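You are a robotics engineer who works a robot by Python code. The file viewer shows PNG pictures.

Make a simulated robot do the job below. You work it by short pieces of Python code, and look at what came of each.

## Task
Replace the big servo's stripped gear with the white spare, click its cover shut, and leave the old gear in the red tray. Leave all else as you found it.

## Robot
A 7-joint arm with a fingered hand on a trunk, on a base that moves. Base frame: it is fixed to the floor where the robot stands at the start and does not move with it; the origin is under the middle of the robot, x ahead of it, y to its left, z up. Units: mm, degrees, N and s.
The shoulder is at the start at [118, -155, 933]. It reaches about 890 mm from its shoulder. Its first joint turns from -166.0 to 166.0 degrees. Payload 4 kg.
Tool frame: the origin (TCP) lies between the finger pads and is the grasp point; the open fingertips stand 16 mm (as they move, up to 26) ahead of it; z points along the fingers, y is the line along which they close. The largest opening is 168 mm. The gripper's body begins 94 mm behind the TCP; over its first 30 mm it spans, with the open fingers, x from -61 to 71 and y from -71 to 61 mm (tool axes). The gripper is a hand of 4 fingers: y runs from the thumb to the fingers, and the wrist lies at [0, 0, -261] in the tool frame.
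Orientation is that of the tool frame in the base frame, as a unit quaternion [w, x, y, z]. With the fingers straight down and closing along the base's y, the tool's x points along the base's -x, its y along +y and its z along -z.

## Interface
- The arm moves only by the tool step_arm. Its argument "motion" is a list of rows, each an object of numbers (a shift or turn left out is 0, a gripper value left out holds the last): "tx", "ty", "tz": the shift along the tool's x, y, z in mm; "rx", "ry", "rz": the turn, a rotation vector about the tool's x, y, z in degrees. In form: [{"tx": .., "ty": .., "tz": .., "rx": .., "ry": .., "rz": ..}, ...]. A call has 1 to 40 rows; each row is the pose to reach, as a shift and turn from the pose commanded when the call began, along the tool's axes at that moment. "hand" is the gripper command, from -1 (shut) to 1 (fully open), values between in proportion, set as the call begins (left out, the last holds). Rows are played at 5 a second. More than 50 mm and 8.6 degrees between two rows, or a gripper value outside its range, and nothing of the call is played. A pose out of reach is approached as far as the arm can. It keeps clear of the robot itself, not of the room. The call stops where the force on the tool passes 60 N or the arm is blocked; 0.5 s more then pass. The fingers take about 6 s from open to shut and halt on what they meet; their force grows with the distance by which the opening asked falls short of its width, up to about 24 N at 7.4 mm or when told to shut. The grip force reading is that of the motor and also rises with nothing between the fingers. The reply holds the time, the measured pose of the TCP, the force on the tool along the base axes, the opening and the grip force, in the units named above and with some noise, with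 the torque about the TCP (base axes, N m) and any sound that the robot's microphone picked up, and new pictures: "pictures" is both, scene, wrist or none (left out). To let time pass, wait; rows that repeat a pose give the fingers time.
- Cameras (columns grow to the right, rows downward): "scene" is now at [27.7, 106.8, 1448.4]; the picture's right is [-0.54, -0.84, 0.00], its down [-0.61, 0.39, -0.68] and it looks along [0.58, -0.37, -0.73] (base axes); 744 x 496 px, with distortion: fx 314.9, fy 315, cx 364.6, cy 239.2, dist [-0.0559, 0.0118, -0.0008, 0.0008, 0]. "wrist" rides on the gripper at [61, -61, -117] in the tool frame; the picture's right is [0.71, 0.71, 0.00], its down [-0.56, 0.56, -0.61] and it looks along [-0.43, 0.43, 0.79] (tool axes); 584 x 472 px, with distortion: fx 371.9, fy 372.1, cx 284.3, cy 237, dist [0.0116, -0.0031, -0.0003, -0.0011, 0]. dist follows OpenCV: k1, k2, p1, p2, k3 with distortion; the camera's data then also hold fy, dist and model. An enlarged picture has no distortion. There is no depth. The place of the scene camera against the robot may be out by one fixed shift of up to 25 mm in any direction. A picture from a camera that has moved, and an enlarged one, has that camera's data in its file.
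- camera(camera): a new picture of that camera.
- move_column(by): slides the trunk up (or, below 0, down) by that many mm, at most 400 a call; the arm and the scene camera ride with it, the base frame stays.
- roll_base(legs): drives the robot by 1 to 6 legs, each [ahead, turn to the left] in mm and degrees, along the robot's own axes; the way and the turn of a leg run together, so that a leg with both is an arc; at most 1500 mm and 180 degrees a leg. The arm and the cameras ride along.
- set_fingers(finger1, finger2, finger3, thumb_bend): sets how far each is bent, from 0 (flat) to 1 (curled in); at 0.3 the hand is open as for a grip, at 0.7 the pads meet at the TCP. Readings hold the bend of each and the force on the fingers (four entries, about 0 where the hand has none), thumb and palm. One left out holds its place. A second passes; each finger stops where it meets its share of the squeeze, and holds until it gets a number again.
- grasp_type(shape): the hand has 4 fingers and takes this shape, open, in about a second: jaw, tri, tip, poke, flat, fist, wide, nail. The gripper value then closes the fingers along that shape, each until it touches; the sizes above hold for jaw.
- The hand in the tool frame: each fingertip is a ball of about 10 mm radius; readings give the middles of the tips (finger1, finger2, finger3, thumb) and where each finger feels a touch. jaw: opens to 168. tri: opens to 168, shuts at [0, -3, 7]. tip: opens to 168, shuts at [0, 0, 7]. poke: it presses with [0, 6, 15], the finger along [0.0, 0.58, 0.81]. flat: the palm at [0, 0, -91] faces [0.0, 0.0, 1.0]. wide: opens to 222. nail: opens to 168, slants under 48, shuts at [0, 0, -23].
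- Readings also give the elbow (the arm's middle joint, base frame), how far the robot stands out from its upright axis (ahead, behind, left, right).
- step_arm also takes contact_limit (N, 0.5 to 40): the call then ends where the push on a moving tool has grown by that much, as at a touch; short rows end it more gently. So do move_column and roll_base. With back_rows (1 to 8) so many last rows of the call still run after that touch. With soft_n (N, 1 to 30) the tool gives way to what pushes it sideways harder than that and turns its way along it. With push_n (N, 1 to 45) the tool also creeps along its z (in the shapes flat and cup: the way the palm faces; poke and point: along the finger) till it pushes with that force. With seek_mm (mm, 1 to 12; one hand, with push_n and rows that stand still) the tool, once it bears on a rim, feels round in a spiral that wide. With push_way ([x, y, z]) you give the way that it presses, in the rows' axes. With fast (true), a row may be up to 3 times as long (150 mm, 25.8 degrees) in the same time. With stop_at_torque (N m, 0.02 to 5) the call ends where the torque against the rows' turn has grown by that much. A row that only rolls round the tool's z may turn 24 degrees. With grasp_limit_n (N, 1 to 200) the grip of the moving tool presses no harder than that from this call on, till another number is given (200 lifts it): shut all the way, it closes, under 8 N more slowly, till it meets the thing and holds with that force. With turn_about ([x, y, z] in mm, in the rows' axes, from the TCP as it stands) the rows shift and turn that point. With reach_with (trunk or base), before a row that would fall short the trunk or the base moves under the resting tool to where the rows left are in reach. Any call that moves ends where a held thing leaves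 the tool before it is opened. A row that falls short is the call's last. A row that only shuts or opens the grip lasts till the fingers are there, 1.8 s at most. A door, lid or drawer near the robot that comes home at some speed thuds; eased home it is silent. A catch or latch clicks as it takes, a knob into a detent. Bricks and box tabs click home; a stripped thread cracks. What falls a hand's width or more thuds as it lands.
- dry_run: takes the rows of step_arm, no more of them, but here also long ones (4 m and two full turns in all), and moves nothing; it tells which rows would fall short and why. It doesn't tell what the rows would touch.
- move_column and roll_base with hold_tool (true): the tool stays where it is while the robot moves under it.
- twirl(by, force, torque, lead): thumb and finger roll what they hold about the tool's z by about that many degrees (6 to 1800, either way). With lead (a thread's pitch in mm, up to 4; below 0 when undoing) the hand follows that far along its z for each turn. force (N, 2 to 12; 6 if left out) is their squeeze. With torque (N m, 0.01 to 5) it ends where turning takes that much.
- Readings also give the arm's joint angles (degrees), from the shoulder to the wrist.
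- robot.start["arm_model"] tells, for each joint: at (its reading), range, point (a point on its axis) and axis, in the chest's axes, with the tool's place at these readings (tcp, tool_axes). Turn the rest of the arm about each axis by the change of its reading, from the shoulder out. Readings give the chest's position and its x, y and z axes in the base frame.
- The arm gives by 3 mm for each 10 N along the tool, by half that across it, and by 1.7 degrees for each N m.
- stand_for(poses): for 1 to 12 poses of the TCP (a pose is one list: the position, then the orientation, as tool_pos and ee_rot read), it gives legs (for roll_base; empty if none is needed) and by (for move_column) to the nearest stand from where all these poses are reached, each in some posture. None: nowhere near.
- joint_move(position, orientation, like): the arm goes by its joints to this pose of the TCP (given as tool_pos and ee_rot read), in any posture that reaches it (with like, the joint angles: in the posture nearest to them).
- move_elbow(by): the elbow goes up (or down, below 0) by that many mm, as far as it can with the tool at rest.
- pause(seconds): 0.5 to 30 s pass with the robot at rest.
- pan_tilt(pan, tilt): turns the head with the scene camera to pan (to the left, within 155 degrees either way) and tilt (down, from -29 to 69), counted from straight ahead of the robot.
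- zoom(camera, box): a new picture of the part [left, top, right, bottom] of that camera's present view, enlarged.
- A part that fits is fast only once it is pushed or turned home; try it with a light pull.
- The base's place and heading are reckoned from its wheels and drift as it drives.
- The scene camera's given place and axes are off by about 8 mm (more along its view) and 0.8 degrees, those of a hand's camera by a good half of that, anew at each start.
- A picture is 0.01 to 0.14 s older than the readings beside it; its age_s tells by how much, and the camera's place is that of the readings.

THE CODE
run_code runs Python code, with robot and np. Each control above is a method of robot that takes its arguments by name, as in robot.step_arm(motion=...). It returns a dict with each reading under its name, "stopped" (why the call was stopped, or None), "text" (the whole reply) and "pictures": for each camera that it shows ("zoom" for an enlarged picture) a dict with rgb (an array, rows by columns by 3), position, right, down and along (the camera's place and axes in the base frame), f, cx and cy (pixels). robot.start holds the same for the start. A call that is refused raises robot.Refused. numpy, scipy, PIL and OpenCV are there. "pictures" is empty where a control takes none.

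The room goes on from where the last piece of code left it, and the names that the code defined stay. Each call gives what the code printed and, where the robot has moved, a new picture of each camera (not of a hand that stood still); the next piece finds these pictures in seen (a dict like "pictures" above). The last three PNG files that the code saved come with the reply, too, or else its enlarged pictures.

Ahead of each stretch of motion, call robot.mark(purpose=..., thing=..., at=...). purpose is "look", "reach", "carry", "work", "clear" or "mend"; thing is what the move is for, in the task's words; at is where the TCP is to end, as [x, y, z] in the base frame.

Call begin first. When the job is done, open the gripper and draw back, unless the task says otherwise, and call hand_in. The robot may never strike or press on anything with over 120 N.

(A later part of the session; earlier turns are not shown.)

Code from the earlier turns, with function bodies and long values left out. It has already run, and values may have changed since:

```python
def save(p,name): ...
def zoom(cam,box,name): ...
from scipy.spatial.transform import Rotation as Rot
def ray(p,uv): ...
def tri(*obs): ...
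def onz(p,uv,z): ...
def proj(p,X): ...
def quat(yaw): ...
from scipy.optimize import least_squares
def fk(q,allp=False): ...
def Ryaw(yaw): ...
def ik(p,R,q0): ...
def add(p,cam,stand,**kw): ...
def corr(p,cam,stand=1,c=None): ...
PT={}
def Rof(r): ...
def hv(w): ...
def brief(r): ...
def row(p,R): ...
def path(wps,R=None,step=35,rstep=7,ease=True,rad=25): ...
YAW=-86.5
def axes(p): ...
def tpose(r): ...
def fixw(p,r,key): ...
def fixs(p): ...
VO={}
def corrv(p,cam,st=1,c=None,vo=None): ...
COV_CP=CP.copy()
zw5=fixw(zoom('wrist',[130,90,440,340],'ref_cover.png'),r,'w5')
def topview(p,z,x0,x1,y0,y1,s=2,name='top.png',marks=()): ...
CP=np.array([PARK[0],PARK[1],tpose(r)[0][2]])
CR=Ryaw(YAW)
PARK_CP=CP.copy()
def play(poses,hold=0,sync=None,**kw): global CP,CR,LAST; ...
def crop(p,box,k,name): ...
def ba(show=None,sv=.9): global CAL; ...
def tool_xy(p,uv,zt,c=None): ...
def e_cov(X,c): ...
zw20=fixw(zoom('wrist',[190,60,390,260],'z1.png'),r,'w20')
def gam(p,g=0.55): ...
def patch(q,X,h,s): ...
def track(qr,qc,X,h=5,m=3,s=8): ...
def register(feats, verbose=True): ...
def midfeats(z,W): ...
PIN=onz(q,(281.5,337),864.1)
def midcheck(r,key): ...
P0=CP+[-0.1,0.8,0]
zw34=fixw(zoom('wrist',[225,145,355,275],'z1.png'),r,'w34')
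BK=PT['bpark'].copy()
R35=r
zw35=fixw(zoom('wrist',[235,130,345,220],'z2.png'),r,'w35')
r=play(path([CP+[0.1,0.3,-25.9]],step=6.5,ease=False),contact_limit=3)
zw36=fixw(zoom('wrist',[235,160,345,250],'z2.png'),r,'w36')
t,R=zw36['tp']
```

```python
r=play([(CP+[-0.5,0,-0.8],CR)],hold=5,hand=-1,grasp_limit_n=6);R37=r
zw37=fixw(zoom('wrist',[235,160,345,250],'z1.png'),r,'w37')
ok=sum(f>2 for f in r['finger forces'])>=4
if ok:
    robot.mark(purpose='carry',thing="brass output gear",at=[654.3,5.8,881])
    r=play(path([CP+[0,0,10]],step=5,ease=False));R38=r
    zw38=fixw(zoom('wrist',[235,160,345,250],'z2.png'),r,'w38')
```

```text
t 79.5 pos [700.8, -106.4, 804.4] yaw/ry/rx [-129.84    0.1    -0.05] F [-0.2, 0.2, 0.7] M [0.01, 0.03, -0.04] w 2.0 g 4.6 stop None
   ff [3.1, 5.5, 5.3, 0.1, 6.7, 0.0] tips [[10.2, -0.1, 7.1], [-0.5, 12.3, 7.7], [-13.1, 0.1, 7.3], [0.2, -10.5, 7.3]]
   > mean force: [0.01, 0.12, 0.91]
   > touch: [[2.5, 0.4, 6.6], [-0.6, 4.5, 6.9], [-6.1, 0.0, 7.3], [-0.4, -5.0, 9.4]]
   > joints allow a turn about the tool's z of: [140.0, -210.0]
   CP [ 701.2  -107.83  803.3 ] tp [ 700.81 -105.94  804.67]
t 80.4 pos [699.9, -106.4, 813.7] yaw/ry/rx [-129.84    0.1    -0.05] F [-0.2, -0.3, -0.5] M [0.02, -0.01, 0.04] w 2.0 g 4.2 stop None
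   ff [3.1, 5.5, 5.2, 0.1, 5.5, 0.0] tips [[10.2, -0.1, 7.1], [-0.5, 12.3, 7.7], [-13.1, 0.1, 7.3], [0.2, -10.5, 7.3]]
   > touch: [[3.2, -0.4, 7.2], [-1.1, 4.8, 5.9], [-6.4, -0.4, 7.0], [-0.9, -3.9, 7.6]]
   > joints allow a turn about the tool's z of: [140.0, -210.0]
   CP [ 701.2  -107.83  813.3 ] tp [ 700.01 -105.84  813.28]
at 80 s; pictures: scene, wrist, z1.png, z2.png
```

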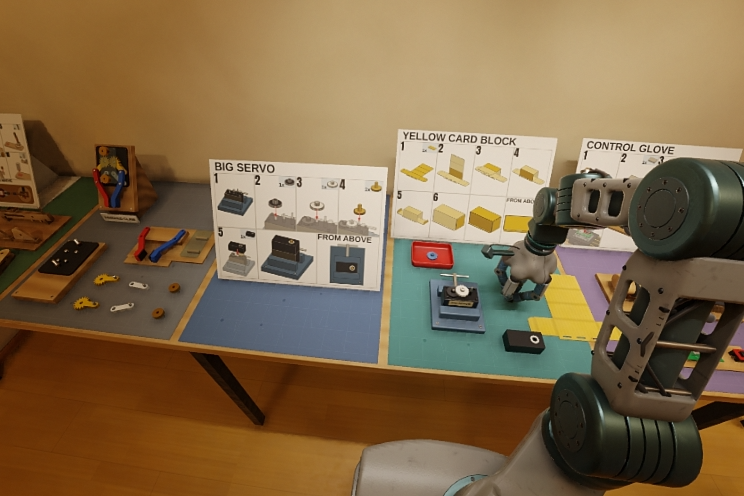

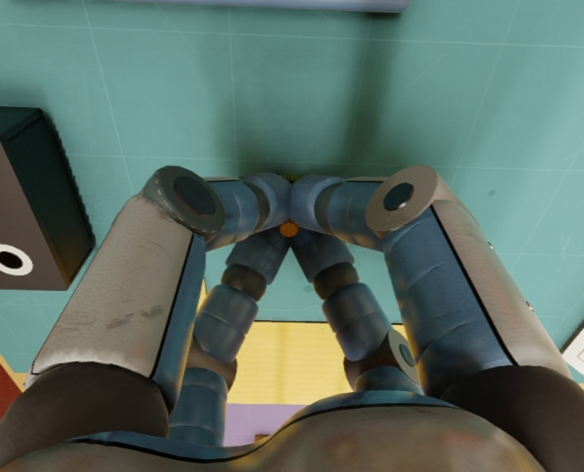

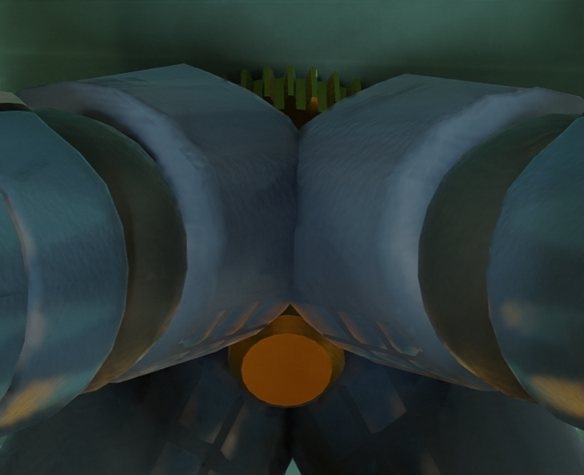

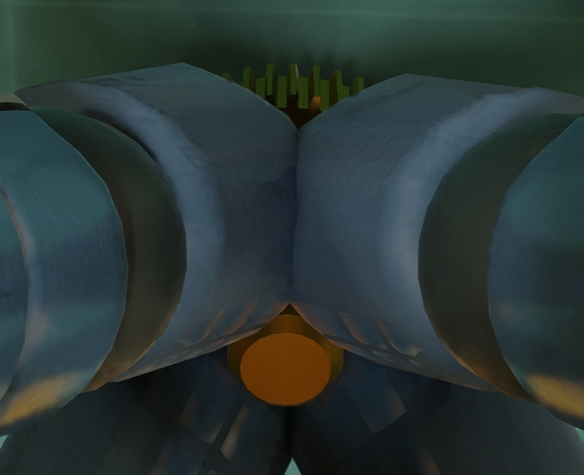

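```python
PINB=PIN+(PT['bpin']-PT['midpin']);HB=np.array([-0.85,0.65,24.3])
tgt=PINB-CR@HB;print(PINB,tgt)
H=tgt+[1.0,-1.5,2.5]
r=play(path([[CP[0],CP[1],918],[H[0],H[1],922],H],step=24,rad=22),hold=1);R39=r
def brcheck(r,key):
    W=fixw(robot.camera(camera='wrist')['pictures']['wrist'],r,key)
    z=fixw(zoom('wrist',[190,20,390,220],'z1.png'),r,key);zb=fixw(zoom('wrist',[235,150,345,240],'z2.png'),r,key)
    F=midfeats(z,W);F=F[:6]+F[7:]+[(zw20,z,(288,365),864.1,1.5)]
    t,R=register(F);print('tool',t,'hole-pin',t+R@HB-PINB)
    q=corr(z,'w');q['position']=q['position']+t-z['tp'][0];print('midpin pred',proj(q,PIN));return W,z,zb
W39,zw39,zw39b=brcheck(r,'w39')
zs39=fixs(zoom('scene',[420,258,500,312],'z3.png'))
```

```text
[654.39   5.68 870.49] [654.42   6.75 894.79]
t 84.0 pos [654.2, 7.2, 898.1] yaw/ry/rx [-129.84    0.1    -0.05] F [-0.8, -0.7, -0.6] M [0.02, 0.0, 0.0] w 1.9 g 4.1 stop None
   ff [3.0, 4.9, 5.7, 0.0, 5.0, 0.1] tips [[10.6, -0.6, 7.1], [0.2, 12.0, 6.9], [-13.1, 0.1, 7.3], [0.2, -10.5, 7.3]]
   > touch: [[2.7, -0.7, 6.8], [0.4, 5.4, 7.0], [-6.1, -0.1, 7.0], [-0.8, -4.6, 7.6]]
   > joints allow a turn about the tool's z of: [120.0, -230.0]
   CP [655.42   5.25 897.29] tp [653.88   7.54 897.78]
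n 9 sc [0.79 0.74 0.77 0.86 0.62 0.8  0.93 0.85 0.64] res [  1.   -2.7  -0.1   4.9  -0.5   4.6   1.9  -0.4  -0.1  -1.2   0.2  -0.3  -0.6 -12.1   0.2   0.8  -5.1   5.8] v [-0.21 -0.53  0.84 -0.02 -0.02  0.09] sd [0.11 0.14 0.35 0.11 0.09 0.07]
tool [653.67   7.01 898.62] hole-pin [-0.76  0.23  3.83]
midpin pred [295.7  313.73]
at 84 s; pictures: scene, wrist, z1.png, z2.png, z3.png
```

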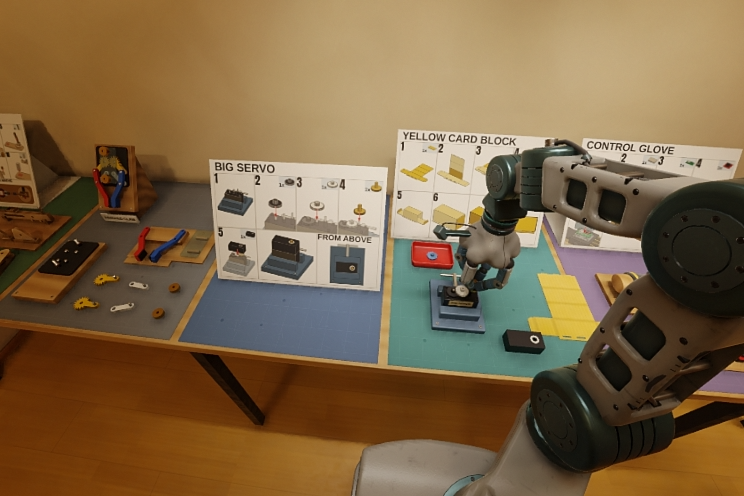

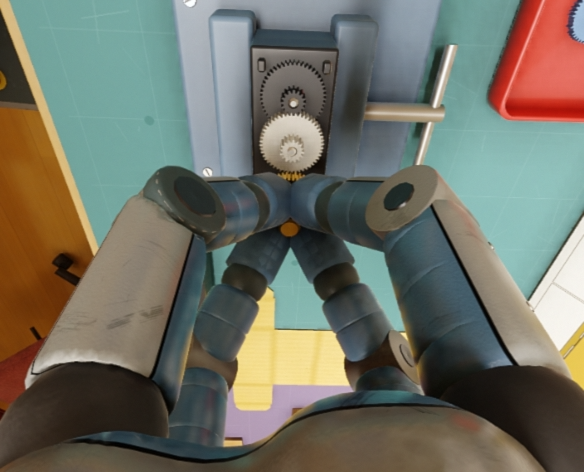

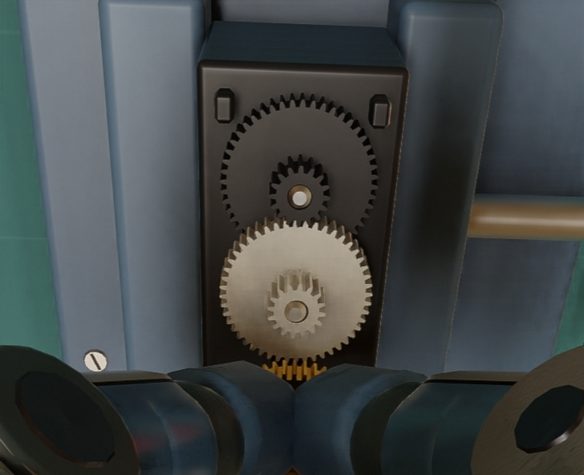

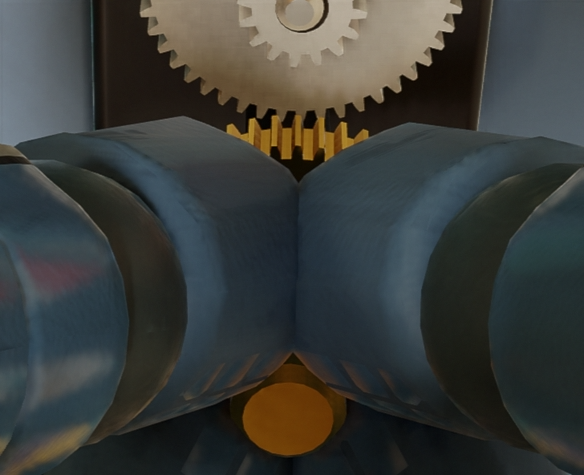

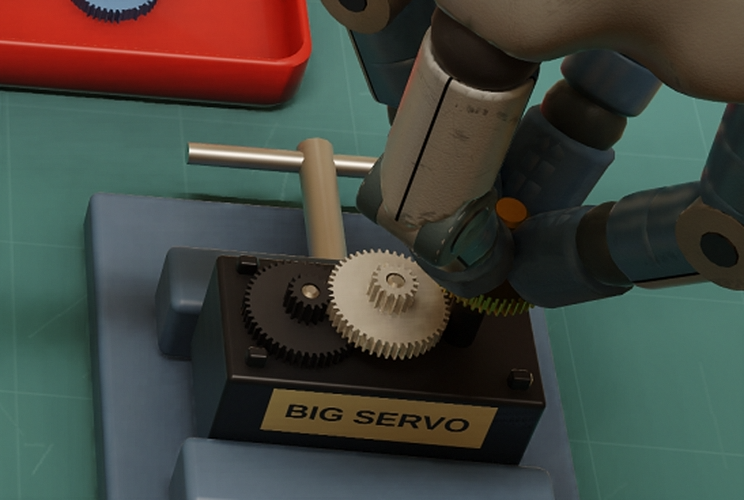

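```python
HB=np.array([-0.55,0.55,24.3])
robot.mark(purpose='work',thing="brass output gear",at=[654.4,6.5,881])
P0=CP+[0.6,-0.5,-1.5]
r=play([(P0,CR)]+[(P0+[0,0,-z],CR) for z in np.arange(1.1,18.5,1.1)],contact_limit=3.5);R40=r
W40,zw40,zw40b=brcheck(r,'w40')
zs40=fixs(zoom('scene',[420,258,500,312],'z3.png'))
```

```text
t 85.5 pos [657.0, 6.7, 895.6] yaw/ry/rx [-129.84    0.1    -0.05] F [0.7, -0.2, 1.6] M [0.0, -0.04, 0.02] w 2.3 g 4.9 stop stopped in row 5: the force on the tool changed by as much as was asked; the commanded pose now lies on the row's line, as far along as the tool got
   ff [3.9, 6.5, 6.3, 0.0, 6.5, 0.1] tips [[9.7, -0.1, 5.4], [0.3, 11.2, 6.7], [-13.1, 0.1, 7.3], [0.2, -10.5, 7.3]]
   > touch: [[2.7, 0.1, 7.3], [0.2, 6.3, 8.2], [-5.5, 0.0, 6.5], [-0.4, -3.6, 7.8]]
   > joints allow a turn about the tool's z of: [120.0, -230.0]
   > stopped in row 5: the force on the tool changed by as much as was asked; the commanded pose now lies on the row's line, as far along as the tool got
   CP [656.02   4.75 895.17] tp [655.77   7.29 895.17]
n 9 sc [0.8  0.74 0.75 0.9  0.64 0.81 0.91 0.85 0.61] res [  1.   -2.4  -0.    4.8  -0.4   4.4   1.5  -0.4   0.   -1.2   0.1  -0.4  -1.  -11.2   0.5   1.1  -6.    6.1] v [-0.58 -0.38  1.13 -0.03 -0.05  0.1 ] sd [0.11 0.14 0.37 0.12 0.1  0.08]
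tool [655.19   6.91 896.31] hole-pin [0.86 0.42 1.52]
midpin pred [287.88 318.04]
at 85 s; pictures: scene, wrist, z1.png, z2.png, z3.png
```

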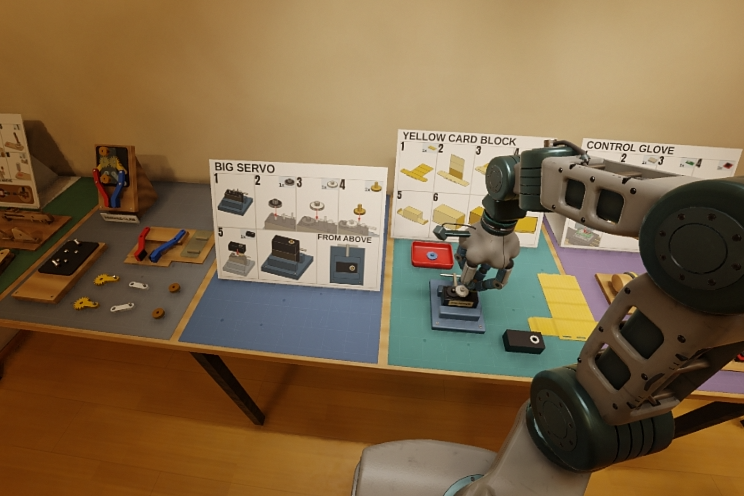

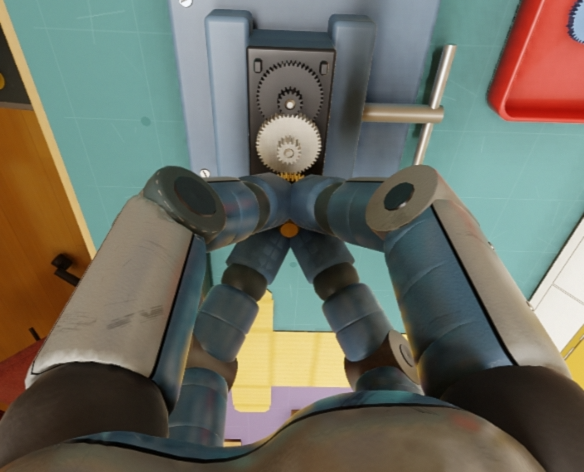

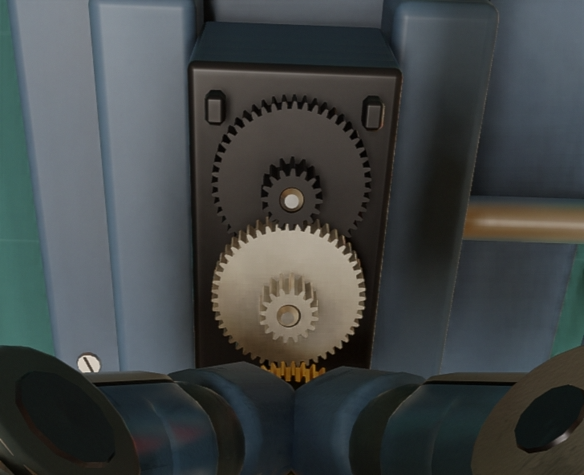

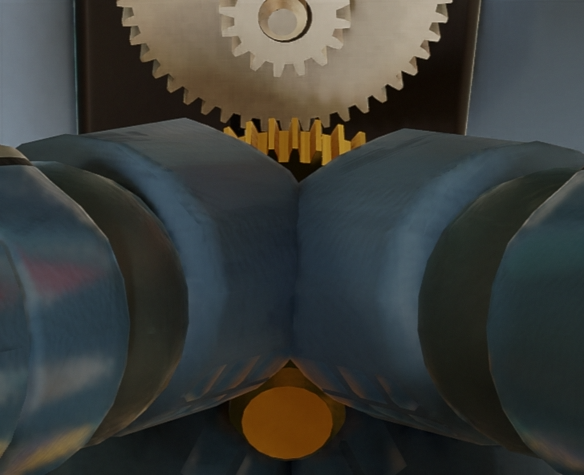

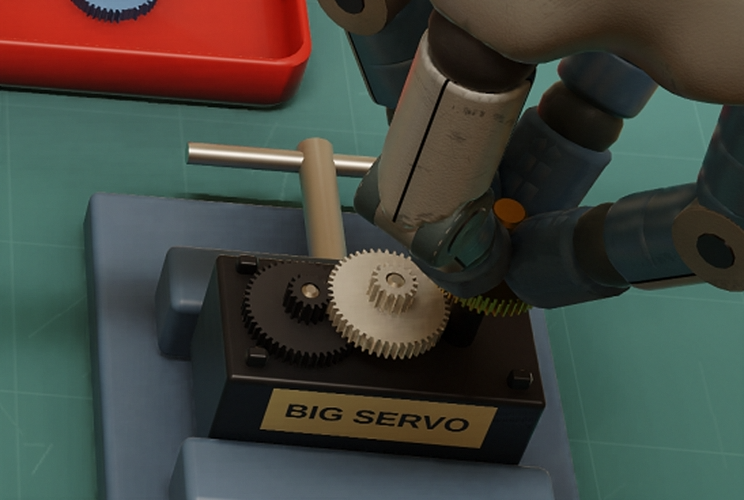

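```python
def off_b(z,zb,mid,dark,top,zb_=24.3):
    m=tool_xy(z,mid,zb_+6.4);d=tool_xy(z,dark,zb_+12.8);u=(m-d)[:2];L=np.linalg.norm(u);b=m[:2]+u/L*19.08
    s=tool_xy(zb,top,zb_-21.9);print('spacing',L,'pin',b,'shaft top',s,'base offset pin-shaft',z['tp'][1]@np.r_[b-s[:2],0]);return b
b=off_b(zw40,zw40b,(288.5,316.5),(291.5,201.5),(287,423))
# rim radius from the gear standing on the mat
s=tool_xy(zw36,(283,352),3.0);e=tool_xy(zw36,(289,49),24.9);e2=tool_xy(zw36,(289,79),19.9);print(s,e,e2,np.linalg.norm((e-s)[:2]),np.linalg.norm((e2-s)[:2]))
s=tool_xy(zw40b,(287,423),2.4);e=tool_xy(zw40b,(295,118),24.3);print(s,e,np.linalg.norm((e-s)[:2]))
# direct view of all three pins with the same yaw
for uv,zz in(((296,84),17.3),((291,257),10.9),((283,422),4.5)): print(tool_xy(zw34,uv,zz))
```

```text
spacing 18.59316477408623 pin [-0.62 -0.4 ] shaft top [-0.97  0.68  2.4 ] base offset pin-shaft [-0.6   0.96 -0.  ]
[-0.29 -0.44  3.  ] [ 10.24 -10.13  24.9 ] [ 10.2  -10.17  19.9 ] 14.312193192814178 14.310935244656186
[-0.97  0.68  2.4 ] [ 9.79 -8.99 24.3 ] 14.470294040902623
[ 13.86 -13.    17.3 ]
[ 0.25 -0.04 10.9 ]
[-14.32  13.31   4.5 ]
at 85 s; pictures: none, as the robot has not moved
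```

```python
HB=np.array([-0.87,0.58,24.3]);PINB[2]=871.4
P0=CP+[-0.65,0.0,0.1]
r=play([(P0,CR)]+[(P0+[0,0,-z],CR) for z in np.arange(1.0,16.5,1.0)],contact_limit=3.5);R41=r
W41,zw41,zw41b=brcheck(r,'w41')
zs41=fixs(zoom('scene',[420,258,500,312],'z3.png'))
```

```text
t 89.3 pos [654.4, 7.5, 883.5] yaw/ry/rx [-129.84    0.1    -0.05] F [-0.4, 1.0, -0.1] M [0.0, 0.02, -0.02] w 2.0 g 6.4 stop stopped in row 17: the force on the tool changed by as much as was asked; the commanded pose now lies on the row's line, as far along as the tool got
   ff [5.1, 5.7, 7.0, 0.1, 8.0, 0.0] tips [[9.8, -0.2, 7.1], [0.3, 11.2, 6.7], [-13.1, 0.1, 7.3], [0.2, -10.5, 7.3]]
   > touch: [[2.8, 0.0, 6.9], [0.0, 4.8, 6.7], [-6.4, -0.4, 6.8], [0.1, -3.4, 7.4]]
   > joints allow a turn about the tool's z of: [120.0, -230.0]
   > stopped in row 17: the force on the tool changed by as much as was asked; the commanded pose now lies on the row's line, as far along as the tool got
   CP [655.37   4.75 883.15] tp [654.2    7.84 883.15]
n 9 sc [0.83 0.78 0.84 0.89 0.63 0.86 0.94 0.82 0.6 ] res [  0.8  -2.9   0.3   4.4  -1.    4.1   1.8  -0.1  -0.4  -1.1  -0.   -0.4   1.9 -11.4  -1.2   0.4  -7.3   7.4] v [-0.06 -0.8   0.75  0.05  0.04  0.05] sd [0.08 0.13 0.37 0.12 0.1  0.07]
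tool [654.14   7.04 883.9 ] hole-pin [ -0.4    0.33 -11.8 ]
midpin pred [294.36 351.13]
at 89 s; pictures: scene, wrist, z1.png, z2.png, z3.png
```

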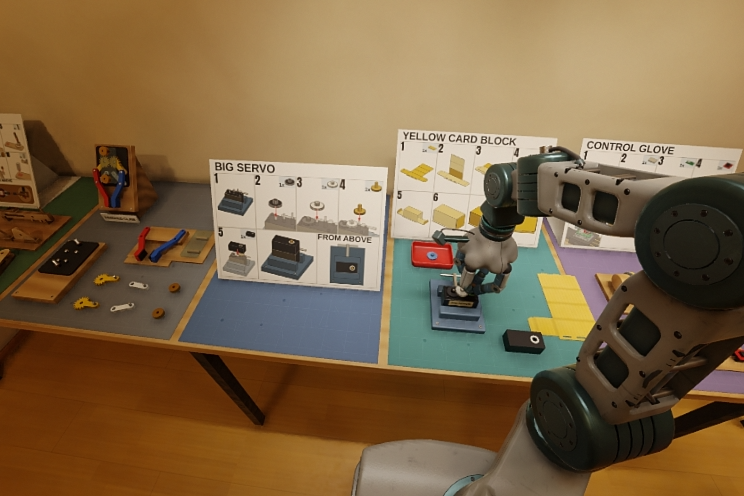

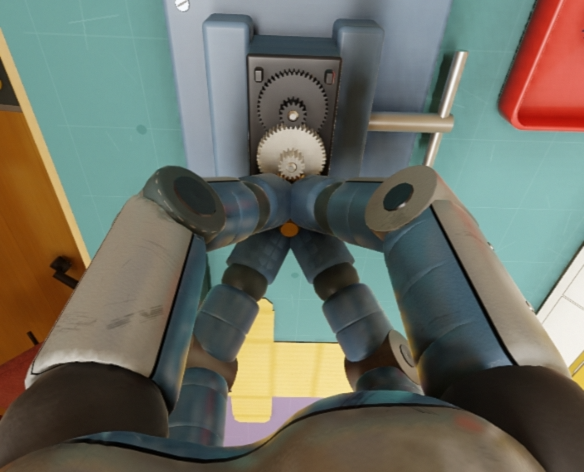

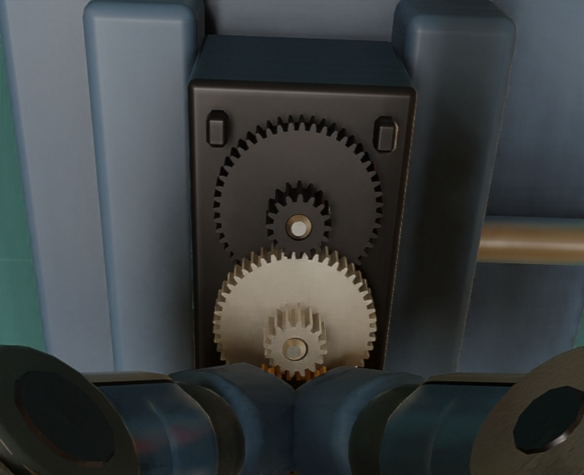

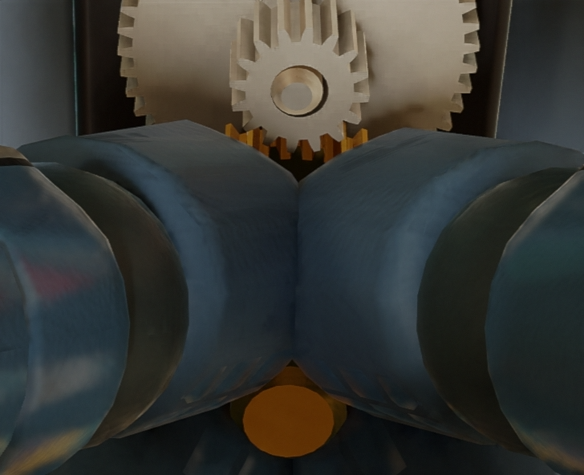

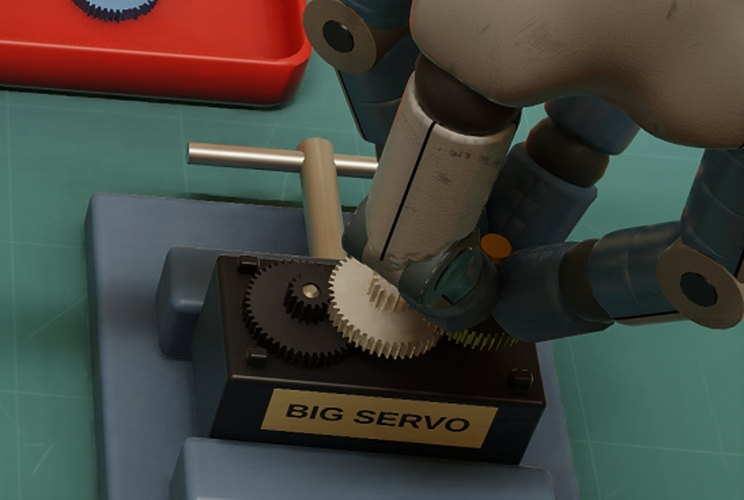

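```python
robot.mark(purpose='clear',thing="brass output gear",at=(CP+[0,0,30]).tolist())
r=play([(CP,CR)],hand=hv(22));R42=r
zw42=fixw(zoom('wrist',[225,130,355,260],'z1.png'),r,'w42')
r=play(path([CP+[0,0,28]],step=14,ease=False));R43=r
zw43=fixw(zoom('wrist',[215,70,365,215],'z2.png'),r,'w43')
robot.mark(purpose='reach',thing="big servo's cover",at=PARK_CP.tolist())
r=play(path([[PARK_CP[0],PARK_CP[1],915],[PARK_CP[0],PARK_CP[1],845]],Ryaw(YAW),step=30,rad=40),hand=hv(92));R44=r
zs44=fixs(zoom('scene',[428,268,492,320],'z3.png'))
```

```text
t 90.4 pos [654.5, 6.4, 883.7] yaw/ry/rx [-129.84    0.1    -0.05] F [-0.3, 0.3, -0.1] M [0.0, 0.0, -0.03] w 22.2 g 0.0 stop None
   ff [0.0, 0.0, 0.1, 0.0, 0.0, 0.0] tips [[20.0, -0.4, 6.8], [-0.6, 21.0, 7.0], [-21.2, -0.6, 7.0], [-0.5, -20.9, 7.6]]
   > mean force: [-0.09, 0.71, 0.2]
   > joints allow a turn about the tool's z of: [120.0, -230.0]
   CP [655.37   4.75 883.15] tp [653.99   6.58 883.03]
t 91.2 pos [656.0, 4.6, 911.0] yaw/ry/rx [-129.84    0.1    -0.05] F [0.8, 0.0, -0.2] M [0.01, 0.03, -0.05] w 22.5 g 0.0 stop None
   ff [0.0, 0.0, 0.0, 0.0, 0.0, 0.1] tips [[21.0, -0.1, 5.7], [-0.6, 21.0, 7.0], [-21.2, -0.6, 7.0], [-0.7, -19.6, 5.7]]
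   > joints allow a turn about the tool's z of: [120.0, -230.0]
   CP [655.37   4.75 911.15] tp [655.01   5.69 910.38]
t 93.4 pos [580.1, -118.2, 843.5] yaw/ry/rx [-86.68  -0.07   0.25] F [-0.6, 0.1, 0.5] M [0.0, 0.0, 0.0] w 91.9 g 0.0 stop None
   ff [0.0, 0.0, 0.1, 0.1, 0.0, 0.0] tips [[55.9, -0.4, 7.1], [-0.4, 54.9, 6.6], [-55.7, -0.4, 7.3], [0.1, -54.9, 6.6]]
   > joints allow a turn about the tool's z of: [180.0, -170.0]
   CP [ 582. -118.  845.] tp [ 580.01 -117.34  843.65]
at 93 s; pictures: scene, wrist, z1.png, z2.png, z3.png
```

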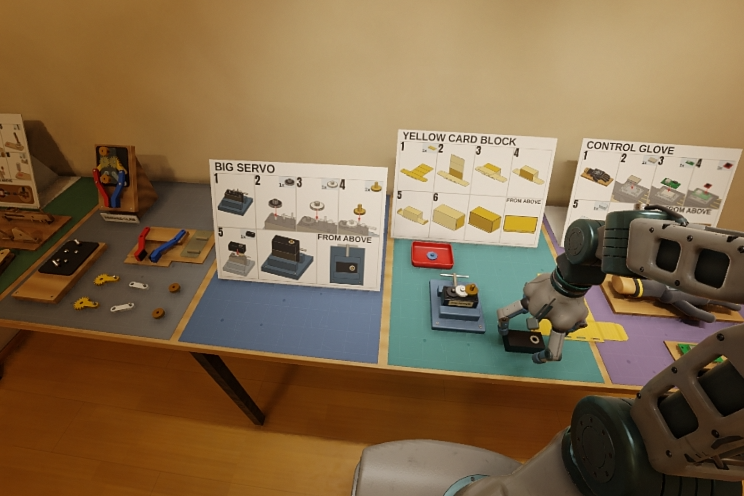

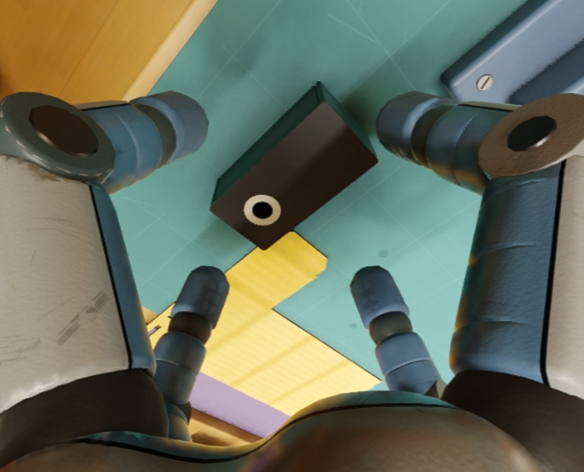

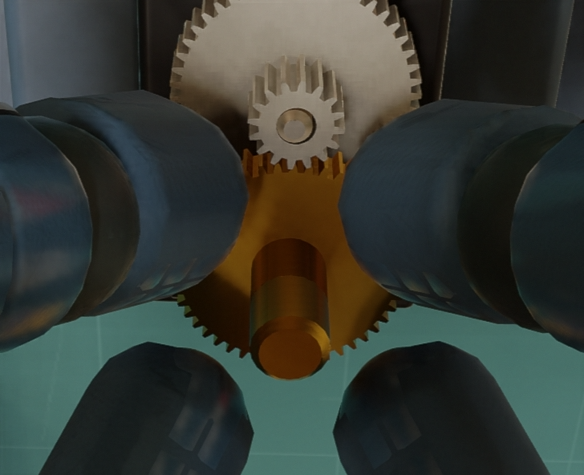

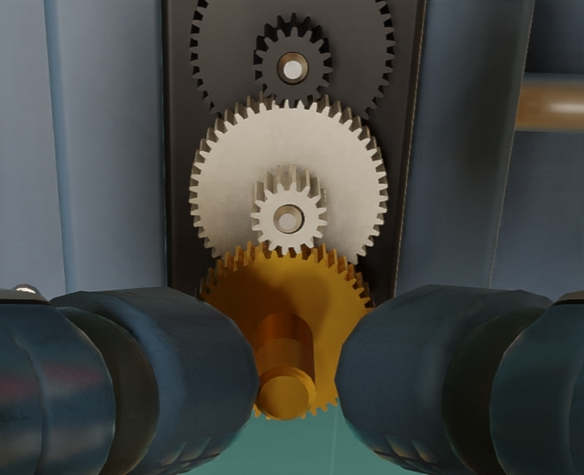

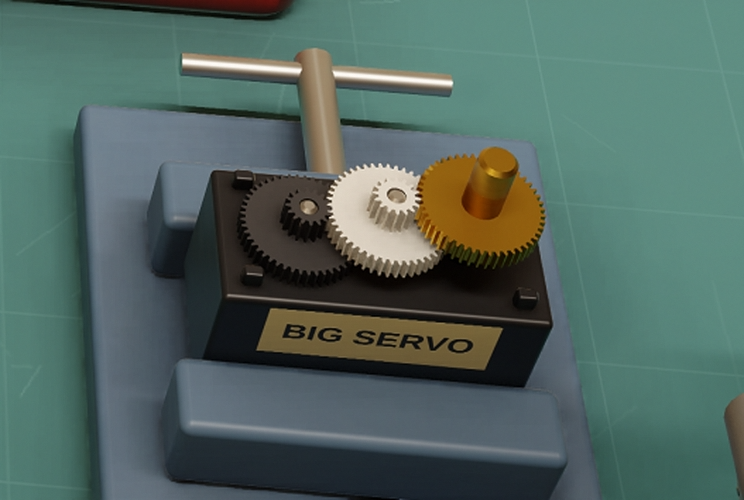

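```python
W44=fixw(seen['wrist'],R44,'w44')
zt_=-8+tpose(R44)[0][2]-801.8
C=np.array([tool_xy(W44,u,zt_) for u in [(326,99),(378,162),(263,250),(209,208)]]);print(C,C.mean(0))
d=CR@np.r_[C.mean(0)[:2],0];print(d)
r=play(path([PARK_CP+0.5*d+[0,0,0.5]],step=16));R45=r
r=play([(CP,CR)],hand=hv(24),grasp_limit_n=22);R46=r
zw46=fixw(zoom('wrist',[130,90,440,340],'z1.png'),r,'w46')
```

```text
[[ 39.39 -18.68  33.85]
 [ 37.62  18.79  33.85]
 [-36.53  17.44  33.85]
 [-35.54 -19.51  33.85]] [ 1.24 -0.49 33.85]
[-0.56  1.2   0.  ]
t 94.6 pos [580.6, -116.6, 802.5] yaw/ry/rx [-86.68  -0.07   0.25] F [0.7, 0.8, 0.0] M [0.0, -0.03, 0.04] w 91.9 g 0.0 stop None
   ff [0.0, 0.1, 0.1, 0.1, 0.0, 0.0] tips [[55.9, -0.4, 7.1], [-0.4, 54.9, 6.6], [-55.7, -0.4, 7.3], [0.1, -54.9, 6.6]]
   > joints allow a turn about the tool's z of: [170.0, -170.0]
   CP [ 581.72 -117.4   802.32] tp [ 580.23 -116.24  802.27]
t 96.2 pos [580.6, -116.7, 802.6] yaw/ry/rx [-86.68  -0.07   0.25] F [0.9, -0.1, -0.5] M [0.01, 0.02, 0.01] w 51.3 g 22.3 stop None
   ff [20.7, 15.2, 20.9, 0.1, 14.6, 0.0] tips [[44.1, 0.4, 6.5], [-0.2, 25.9, 4.5], [-44.1, -0.3, 6.5], [0.1, -24.5, 3.6]]
   > mean force: [-0.21, -0.12, 0.2]
   > touch: [[38.0, 0.4, 6.7], [0.2, 20.1, 5.2], [-38.4, -0.2, 5.7], [0.4, -18.2, 4.0]]
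   > joints allow a turn about the tool's z of: [170.0, -170.0]
   CP [ 581.72 -117.4   802.32] tp [ 580.23 -116.19  802.32]
at 96 s; pictures: scene, wrist, z1.png
```

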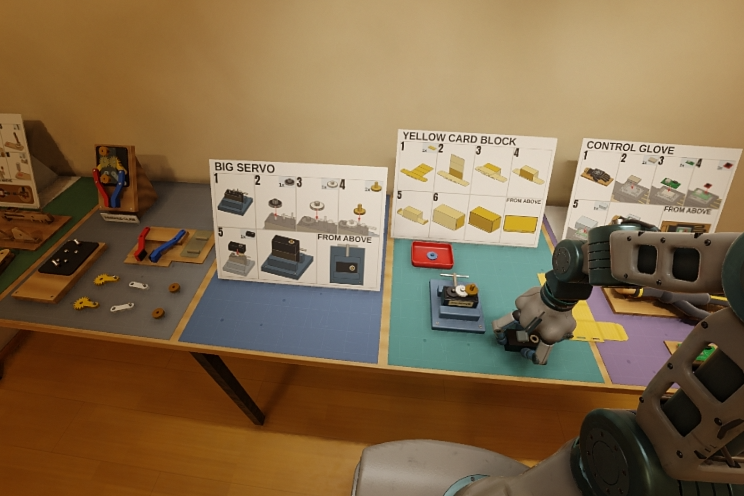

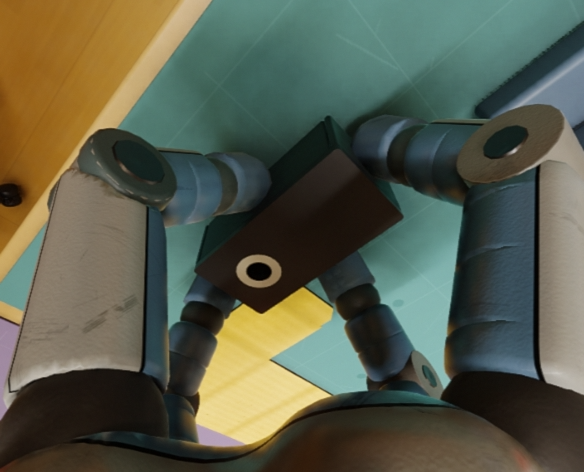

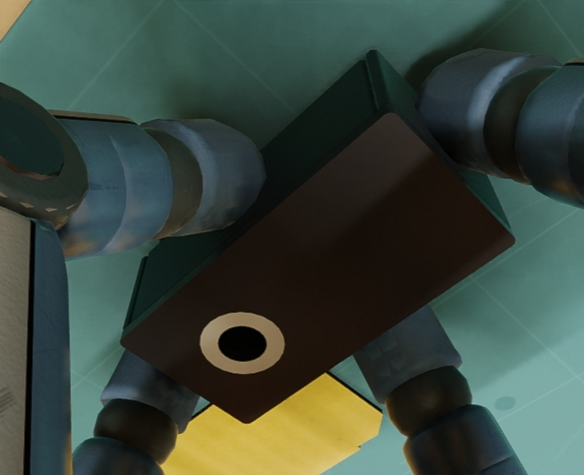

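```python
def cov_in_hand(z,uvs):
    P=np.array(uvs,float);L=lambda A:(np.linalg.norm(A[0]+A[2]-A[1]-A[3])+np.linalg.norm(A[0]+A[1]-A[2]-A[3]))/2
    A=np.array([tool_xy(z,u,-8) for u in P]);B=np.array([tool_xy(z,u,-7) for u in P]);k=(112.8-L(A))/(L(B)-L(A));C=A+k*(B-A);d=C[0]+C[2]-C[1]-C[3]
    return C.mean(0),np.degrees(np.arctan2(d[1],d[0]))
c0,a0=cov_in_hand(zw5,[(382,108),(114,340),(509,241),(242,423)]);c1,a1=cov_in_hand(zw46,[(389,110),(120,342),(516,242),(248,425)]);print(c0,a0,c1,a1)
H=COV_CP-CR@np.r_[(c1-c0)[:2],0];print(H)
robot.mark(purpose='carry',thing="big servo's cover",at=H.tolist())
r=play(path([[CP[0],CP[1],928],[H[0],H[1],932],[H[0],H[1],906]],step=28,rad=22),hold=1);R47=r
W47=fixw(robot.camera(camera='wrist')['pictures']['wrist'],r,'w47')
zw47=fixw(zoom('wrist',[130,90,440,340],'z1.png'),r,'w47')
zw47b=fixw(zoom('wrist',[150,0,420,220],'z2.png'),r,'w47')
zs47=fixs(zoom('scene',[415,255,505,320],'z3.png'))
```

```text
[-0.3   0.08 -7.99] 0.18558075228940538 [ 0.5   1.1  -8.37] -0.009352715413523388
[653.03  22.45 867.  ]
t 99.6 pos [652.8, 23.8, 905.9] yaw/ry/rx [-86.68  -0.07   0.25] F [0.0, 0.4, -0.6] M [0.01, -0.04, 0.01] w 51.0 g 21.5 stop None
   ff [20.9, 14.9, 20.9, 0.0, 13.9, 0.0] tips [[44.1, 0.4, 6.5], [-0.2, 25.9, 4.5], [-44.1, -0.3, 6.5], [0.1, -24.5, 3.6]]
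   > touch: [[37.5, -0.4, 5.2], [0.5, 20.2, 4.4], [-38.2, -0.2, 5.7], [0.1, -17.8, 4.0]]
   > joints allow a turn about the tool's z of: [160.0, -190.0]
   CP [653.03  22.45 906.  ] tp [652.38  24.76 905.54]
at 100 s; pictures: scene, wrist, z1.png, z2.png, z3.png
```

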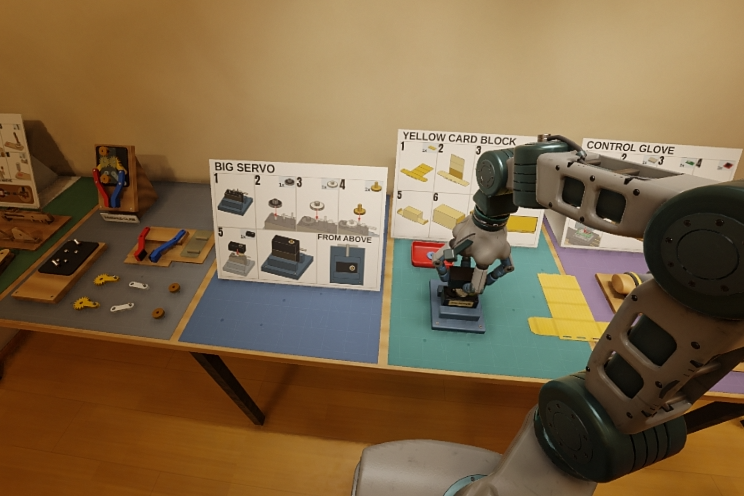

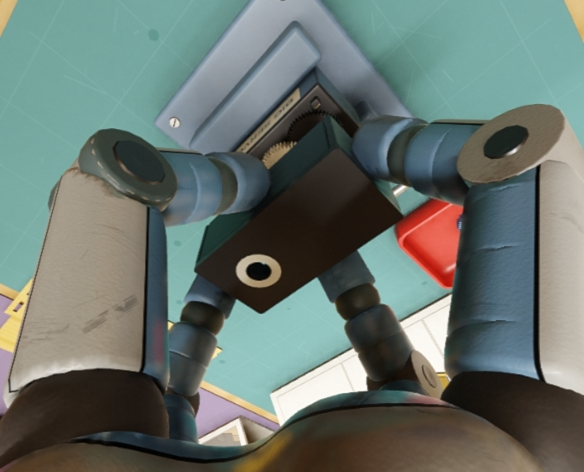

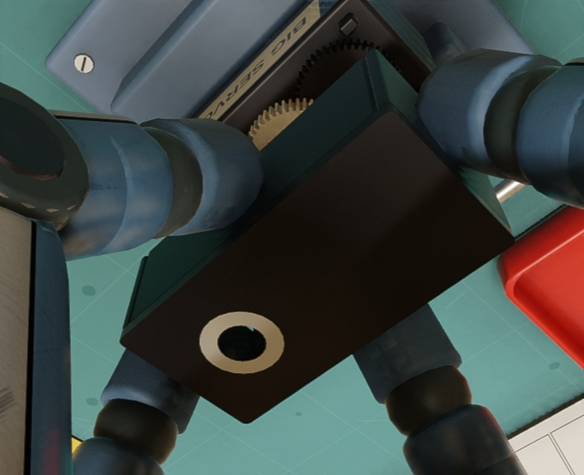

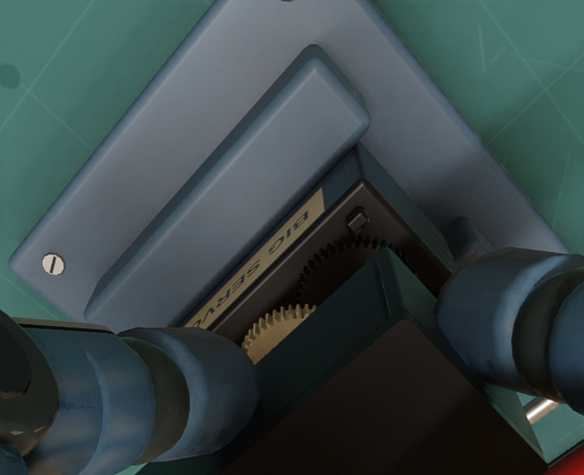

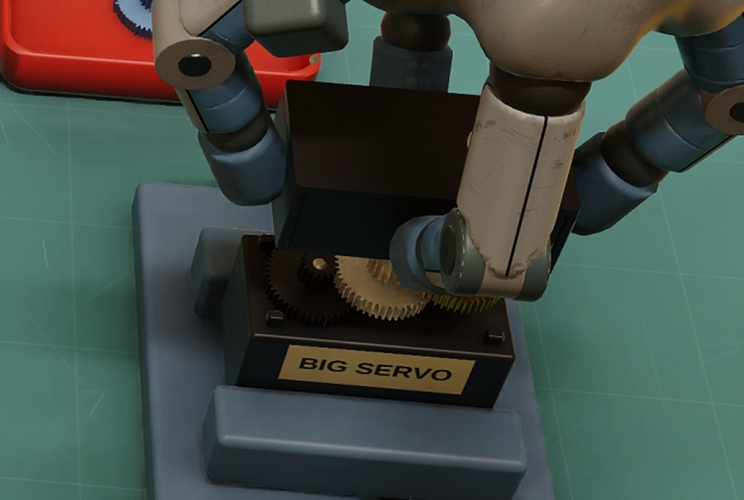

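```python
def pnp(obs):
    key=obs[0][0]['view']
    def f(v): return np.r_[np.concatenate([(proj(corrv(p,'w',1,None,{key:v}),PT[n])-np.array(u))/p['f']/.001 for p,n,u in obs]),v/[2,2,.7,.1,.1,.2]]
    s=least_squares(f,np.zeros(6),loss='soft_l1');print('res',s.fun[:-6].round(1),'v',s.x)
    t,R=obs[0][0]['tp'];return t+s.x[:3],Rot.from_rotvec(np.radians(s.x[3:])).as_matrix()@R
CC=np.mean([PT[k] for k in('topFL','topFR','topBL','topBR')],0)
t,R=pnp([(zw47b,'screwR',(53,264.5)),(zw47b,'dotB',(7.5,76)),(zw47b,'seamFL',(363,178)),(zw47,'dotC',(89,290.5)),(zw47,'screwR',(84.5,64))])
c2,a2=cov_in_hand(zw47,[(388,109),(120,341),(515.5,241),(247,424)])
print(t,'cover centre - home',t+R@c2-CC,'yaw',np.degrees(np.arctan2(-R[0,0],R[1,0]))+a2)
t5=zw5['tp'][0]+VO['w5'][:3];print('ref',t5+zw5['tp'][1]@c0-CC,np.degrees(np.arctan2(-zw5['tp'][1][0,0],zw5['tp'][1][1,0]))+a0)
```

```text
res [-0.1  0.   0.4  0.3  0.4 -0.1  0.   0.5 -1.3 -0.4] v [ 0.28  0.13  0.63 -0.05 -0.01 -0.02]
[652.66  24.88 906.17] cover centre - home [ 0.2   0.69 40.43] yaw 3.2889962398116936
ref [-0.   -0.01  0.14] 3.8322852975047326
at 100 s; pictures: none, as the robot has not moved
```

```python
P0=CP+[-0.2,-0.7,-4];Rn=Ryaw(YAW+0.3)
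r=play([(P0+[0,0,-z],Rn) for z in np.linspace(0,27,7)],contact_limit=3.5);R48=r
W48=fixw(robot.camera(camera='wrist')['pictures']['wrist'],r,'w48')
zw48=fixw(zoom('wrist',[130,90,440,340],'z1.png'),r,'w48')
zw48b=fixw(zoom('wrist',[120,0,390,220],'z2.png'),r,'w48')
zs48=fixs(zoom('scene',[415,255,505,320],'z3.png'))
```

```text
t 101.5 pos [652.2, 23.0, 874.3] yaw/ry/rx [-86.27   0.08   0.08] F [-0.9, -0.5, 0.0] M [-0.02, 0.0, -0.02] w 51.0 g 21.7 stop None
   ff [22.1, 14.6, 21.9, 0.0, 13.3, 0.0] tips [[44.1, 0.4, 6.5], [-0.2, 25.9, 4.5], [-44.1, -0.3, 6.5], [0.1, -24.5, 3.6]]
   > touch: [[38.4, 0.4, 5.6], [-0.2, 19.7, 5.3], [-37.9, -0.2, 5.6], [0.3, -18.3, 3.8]]
   > joints allow a turn about the tool's z of: [160.0, -190.0]
   CP [652.83  21.75 875.  ] tp [651.71  23.14 873.76]
at 102 s; pictures: scene, wrist, z1.png, z2.png, z3.png
```

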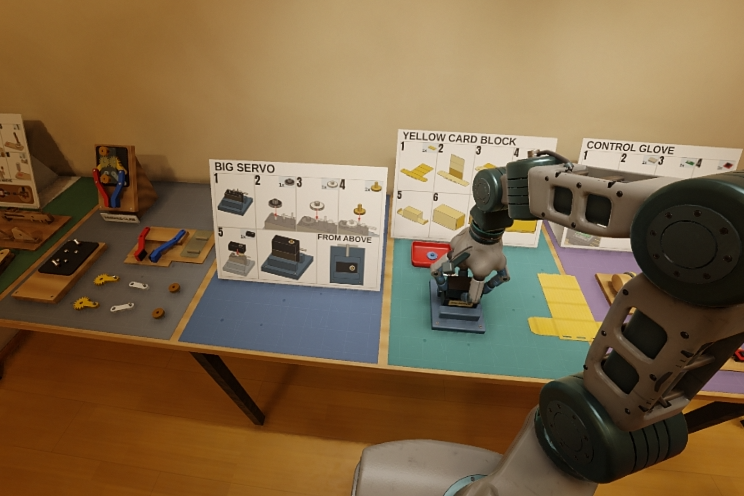

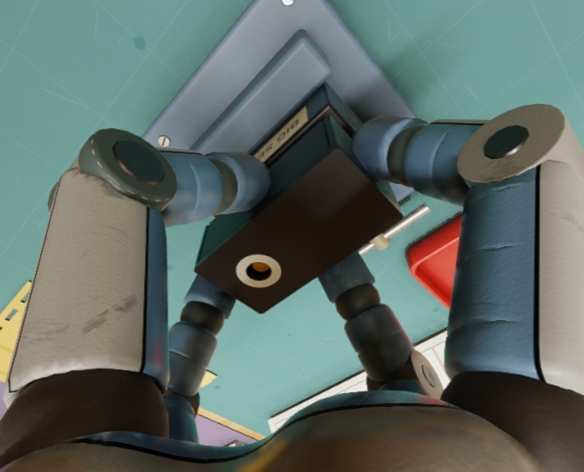

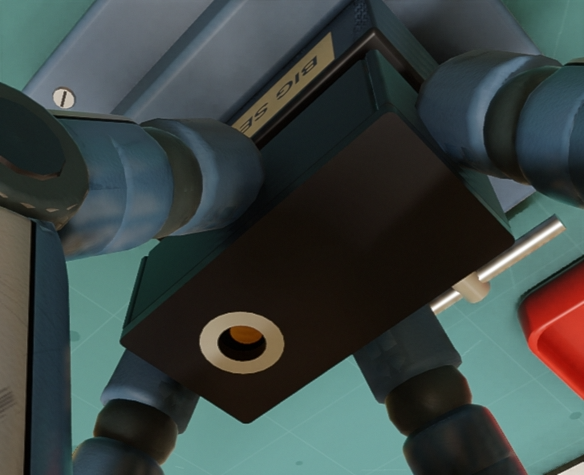

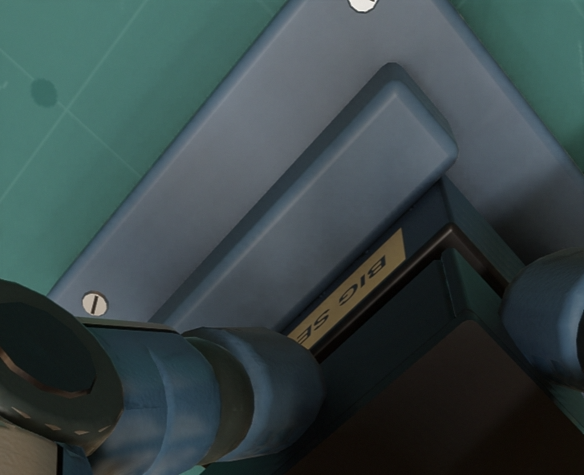

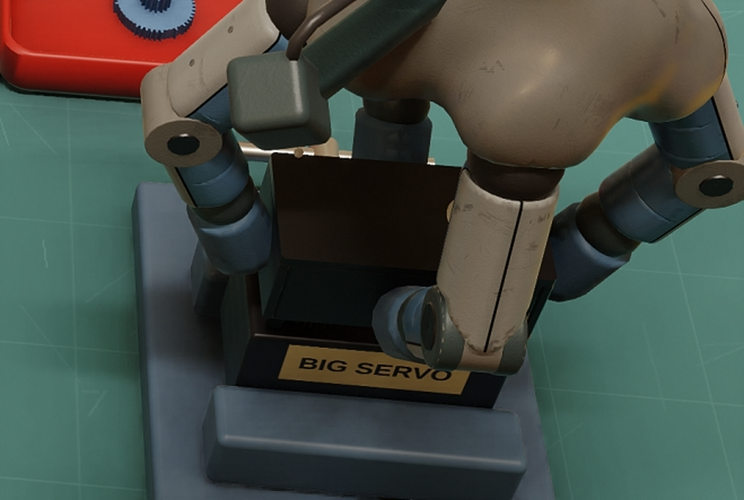

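```python
t,R=pnp([(zw48b,'screwR',(95,303.5)),(zw48b,'screwL',(363,-1)),(zw48b,'dotB',(43.5,93.5)),(zw48b,'seamFL',(451,222)),(zw48,'dotC',(73,338))])
e=t+R@c2-CC;print(t,e)
assert np.linalg.norm(e[:2])<1.6
robot.mark(purpose='work',thing="big servo's cover",at=[652.7,24,865.7])
P0=CP+[-e[0],-e[1],-0.5]
r=play([(P0+[0,0,-z],CR) for z in np.arange(0,11.1,1.0)],contact_limit=4);R49=r
zw49=fixw(zoom('wrist',[130,90,440,340],'z1.png'),r,'w49')
zs49=fixs(zoom('scene',[415,255,505,320],'z3.png'))
```

```text
res [-0.2  1.2 -0.7 -4.2  0.4  0.4  0.8  0.8 -0.3 -2.1] v [ 0.87 -0.1   0.56  0.04  0.08 -0.  ]
[652.58  23.04 874.32] [ 0.14 -1.15  8.58]
t 104.5 pos [652.3, 24.3, 865.8] yaw/ry/rx [-86.27   0.08   0.08] F [1.2, -1.8, -0.9] M [0.03, -0.03, 0.02] w 50.7 g 21.9 stop stopped in row 12: the force on the tool changed by as much as was asked; the commanded pose now lies on the row's line, as far along as the tool got
   ff [22.1, 14.2, 22.2, 0.0, 11.9, 0.0] tips [[44.1, 0.4, 6.5], [-0.2, 25.9, 4.5], [-44.1, -0.3, 6.5], [-0.3, -25.6, 5.4]]
   > touch: [[38.8, 0.1, 6.7], [-0.8, 20.6, 5.6], [-38.0, -0.2, 6.3], [-0.4, -18.8, 4.9]]
   > joints allow a turn about the tool's z of: [160.0, -190.0]
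   > heard: snap
   > stopped in row 12: the force on the tool changed by as much as was asked; the commanded pose now lies on the row's line, as far along as the tool got
   CP [652.68  22.89 865.56] tp [651.76  24.76 865.56]
at 104 s; pictures: scene, wrist, z1.png, z3.png
```

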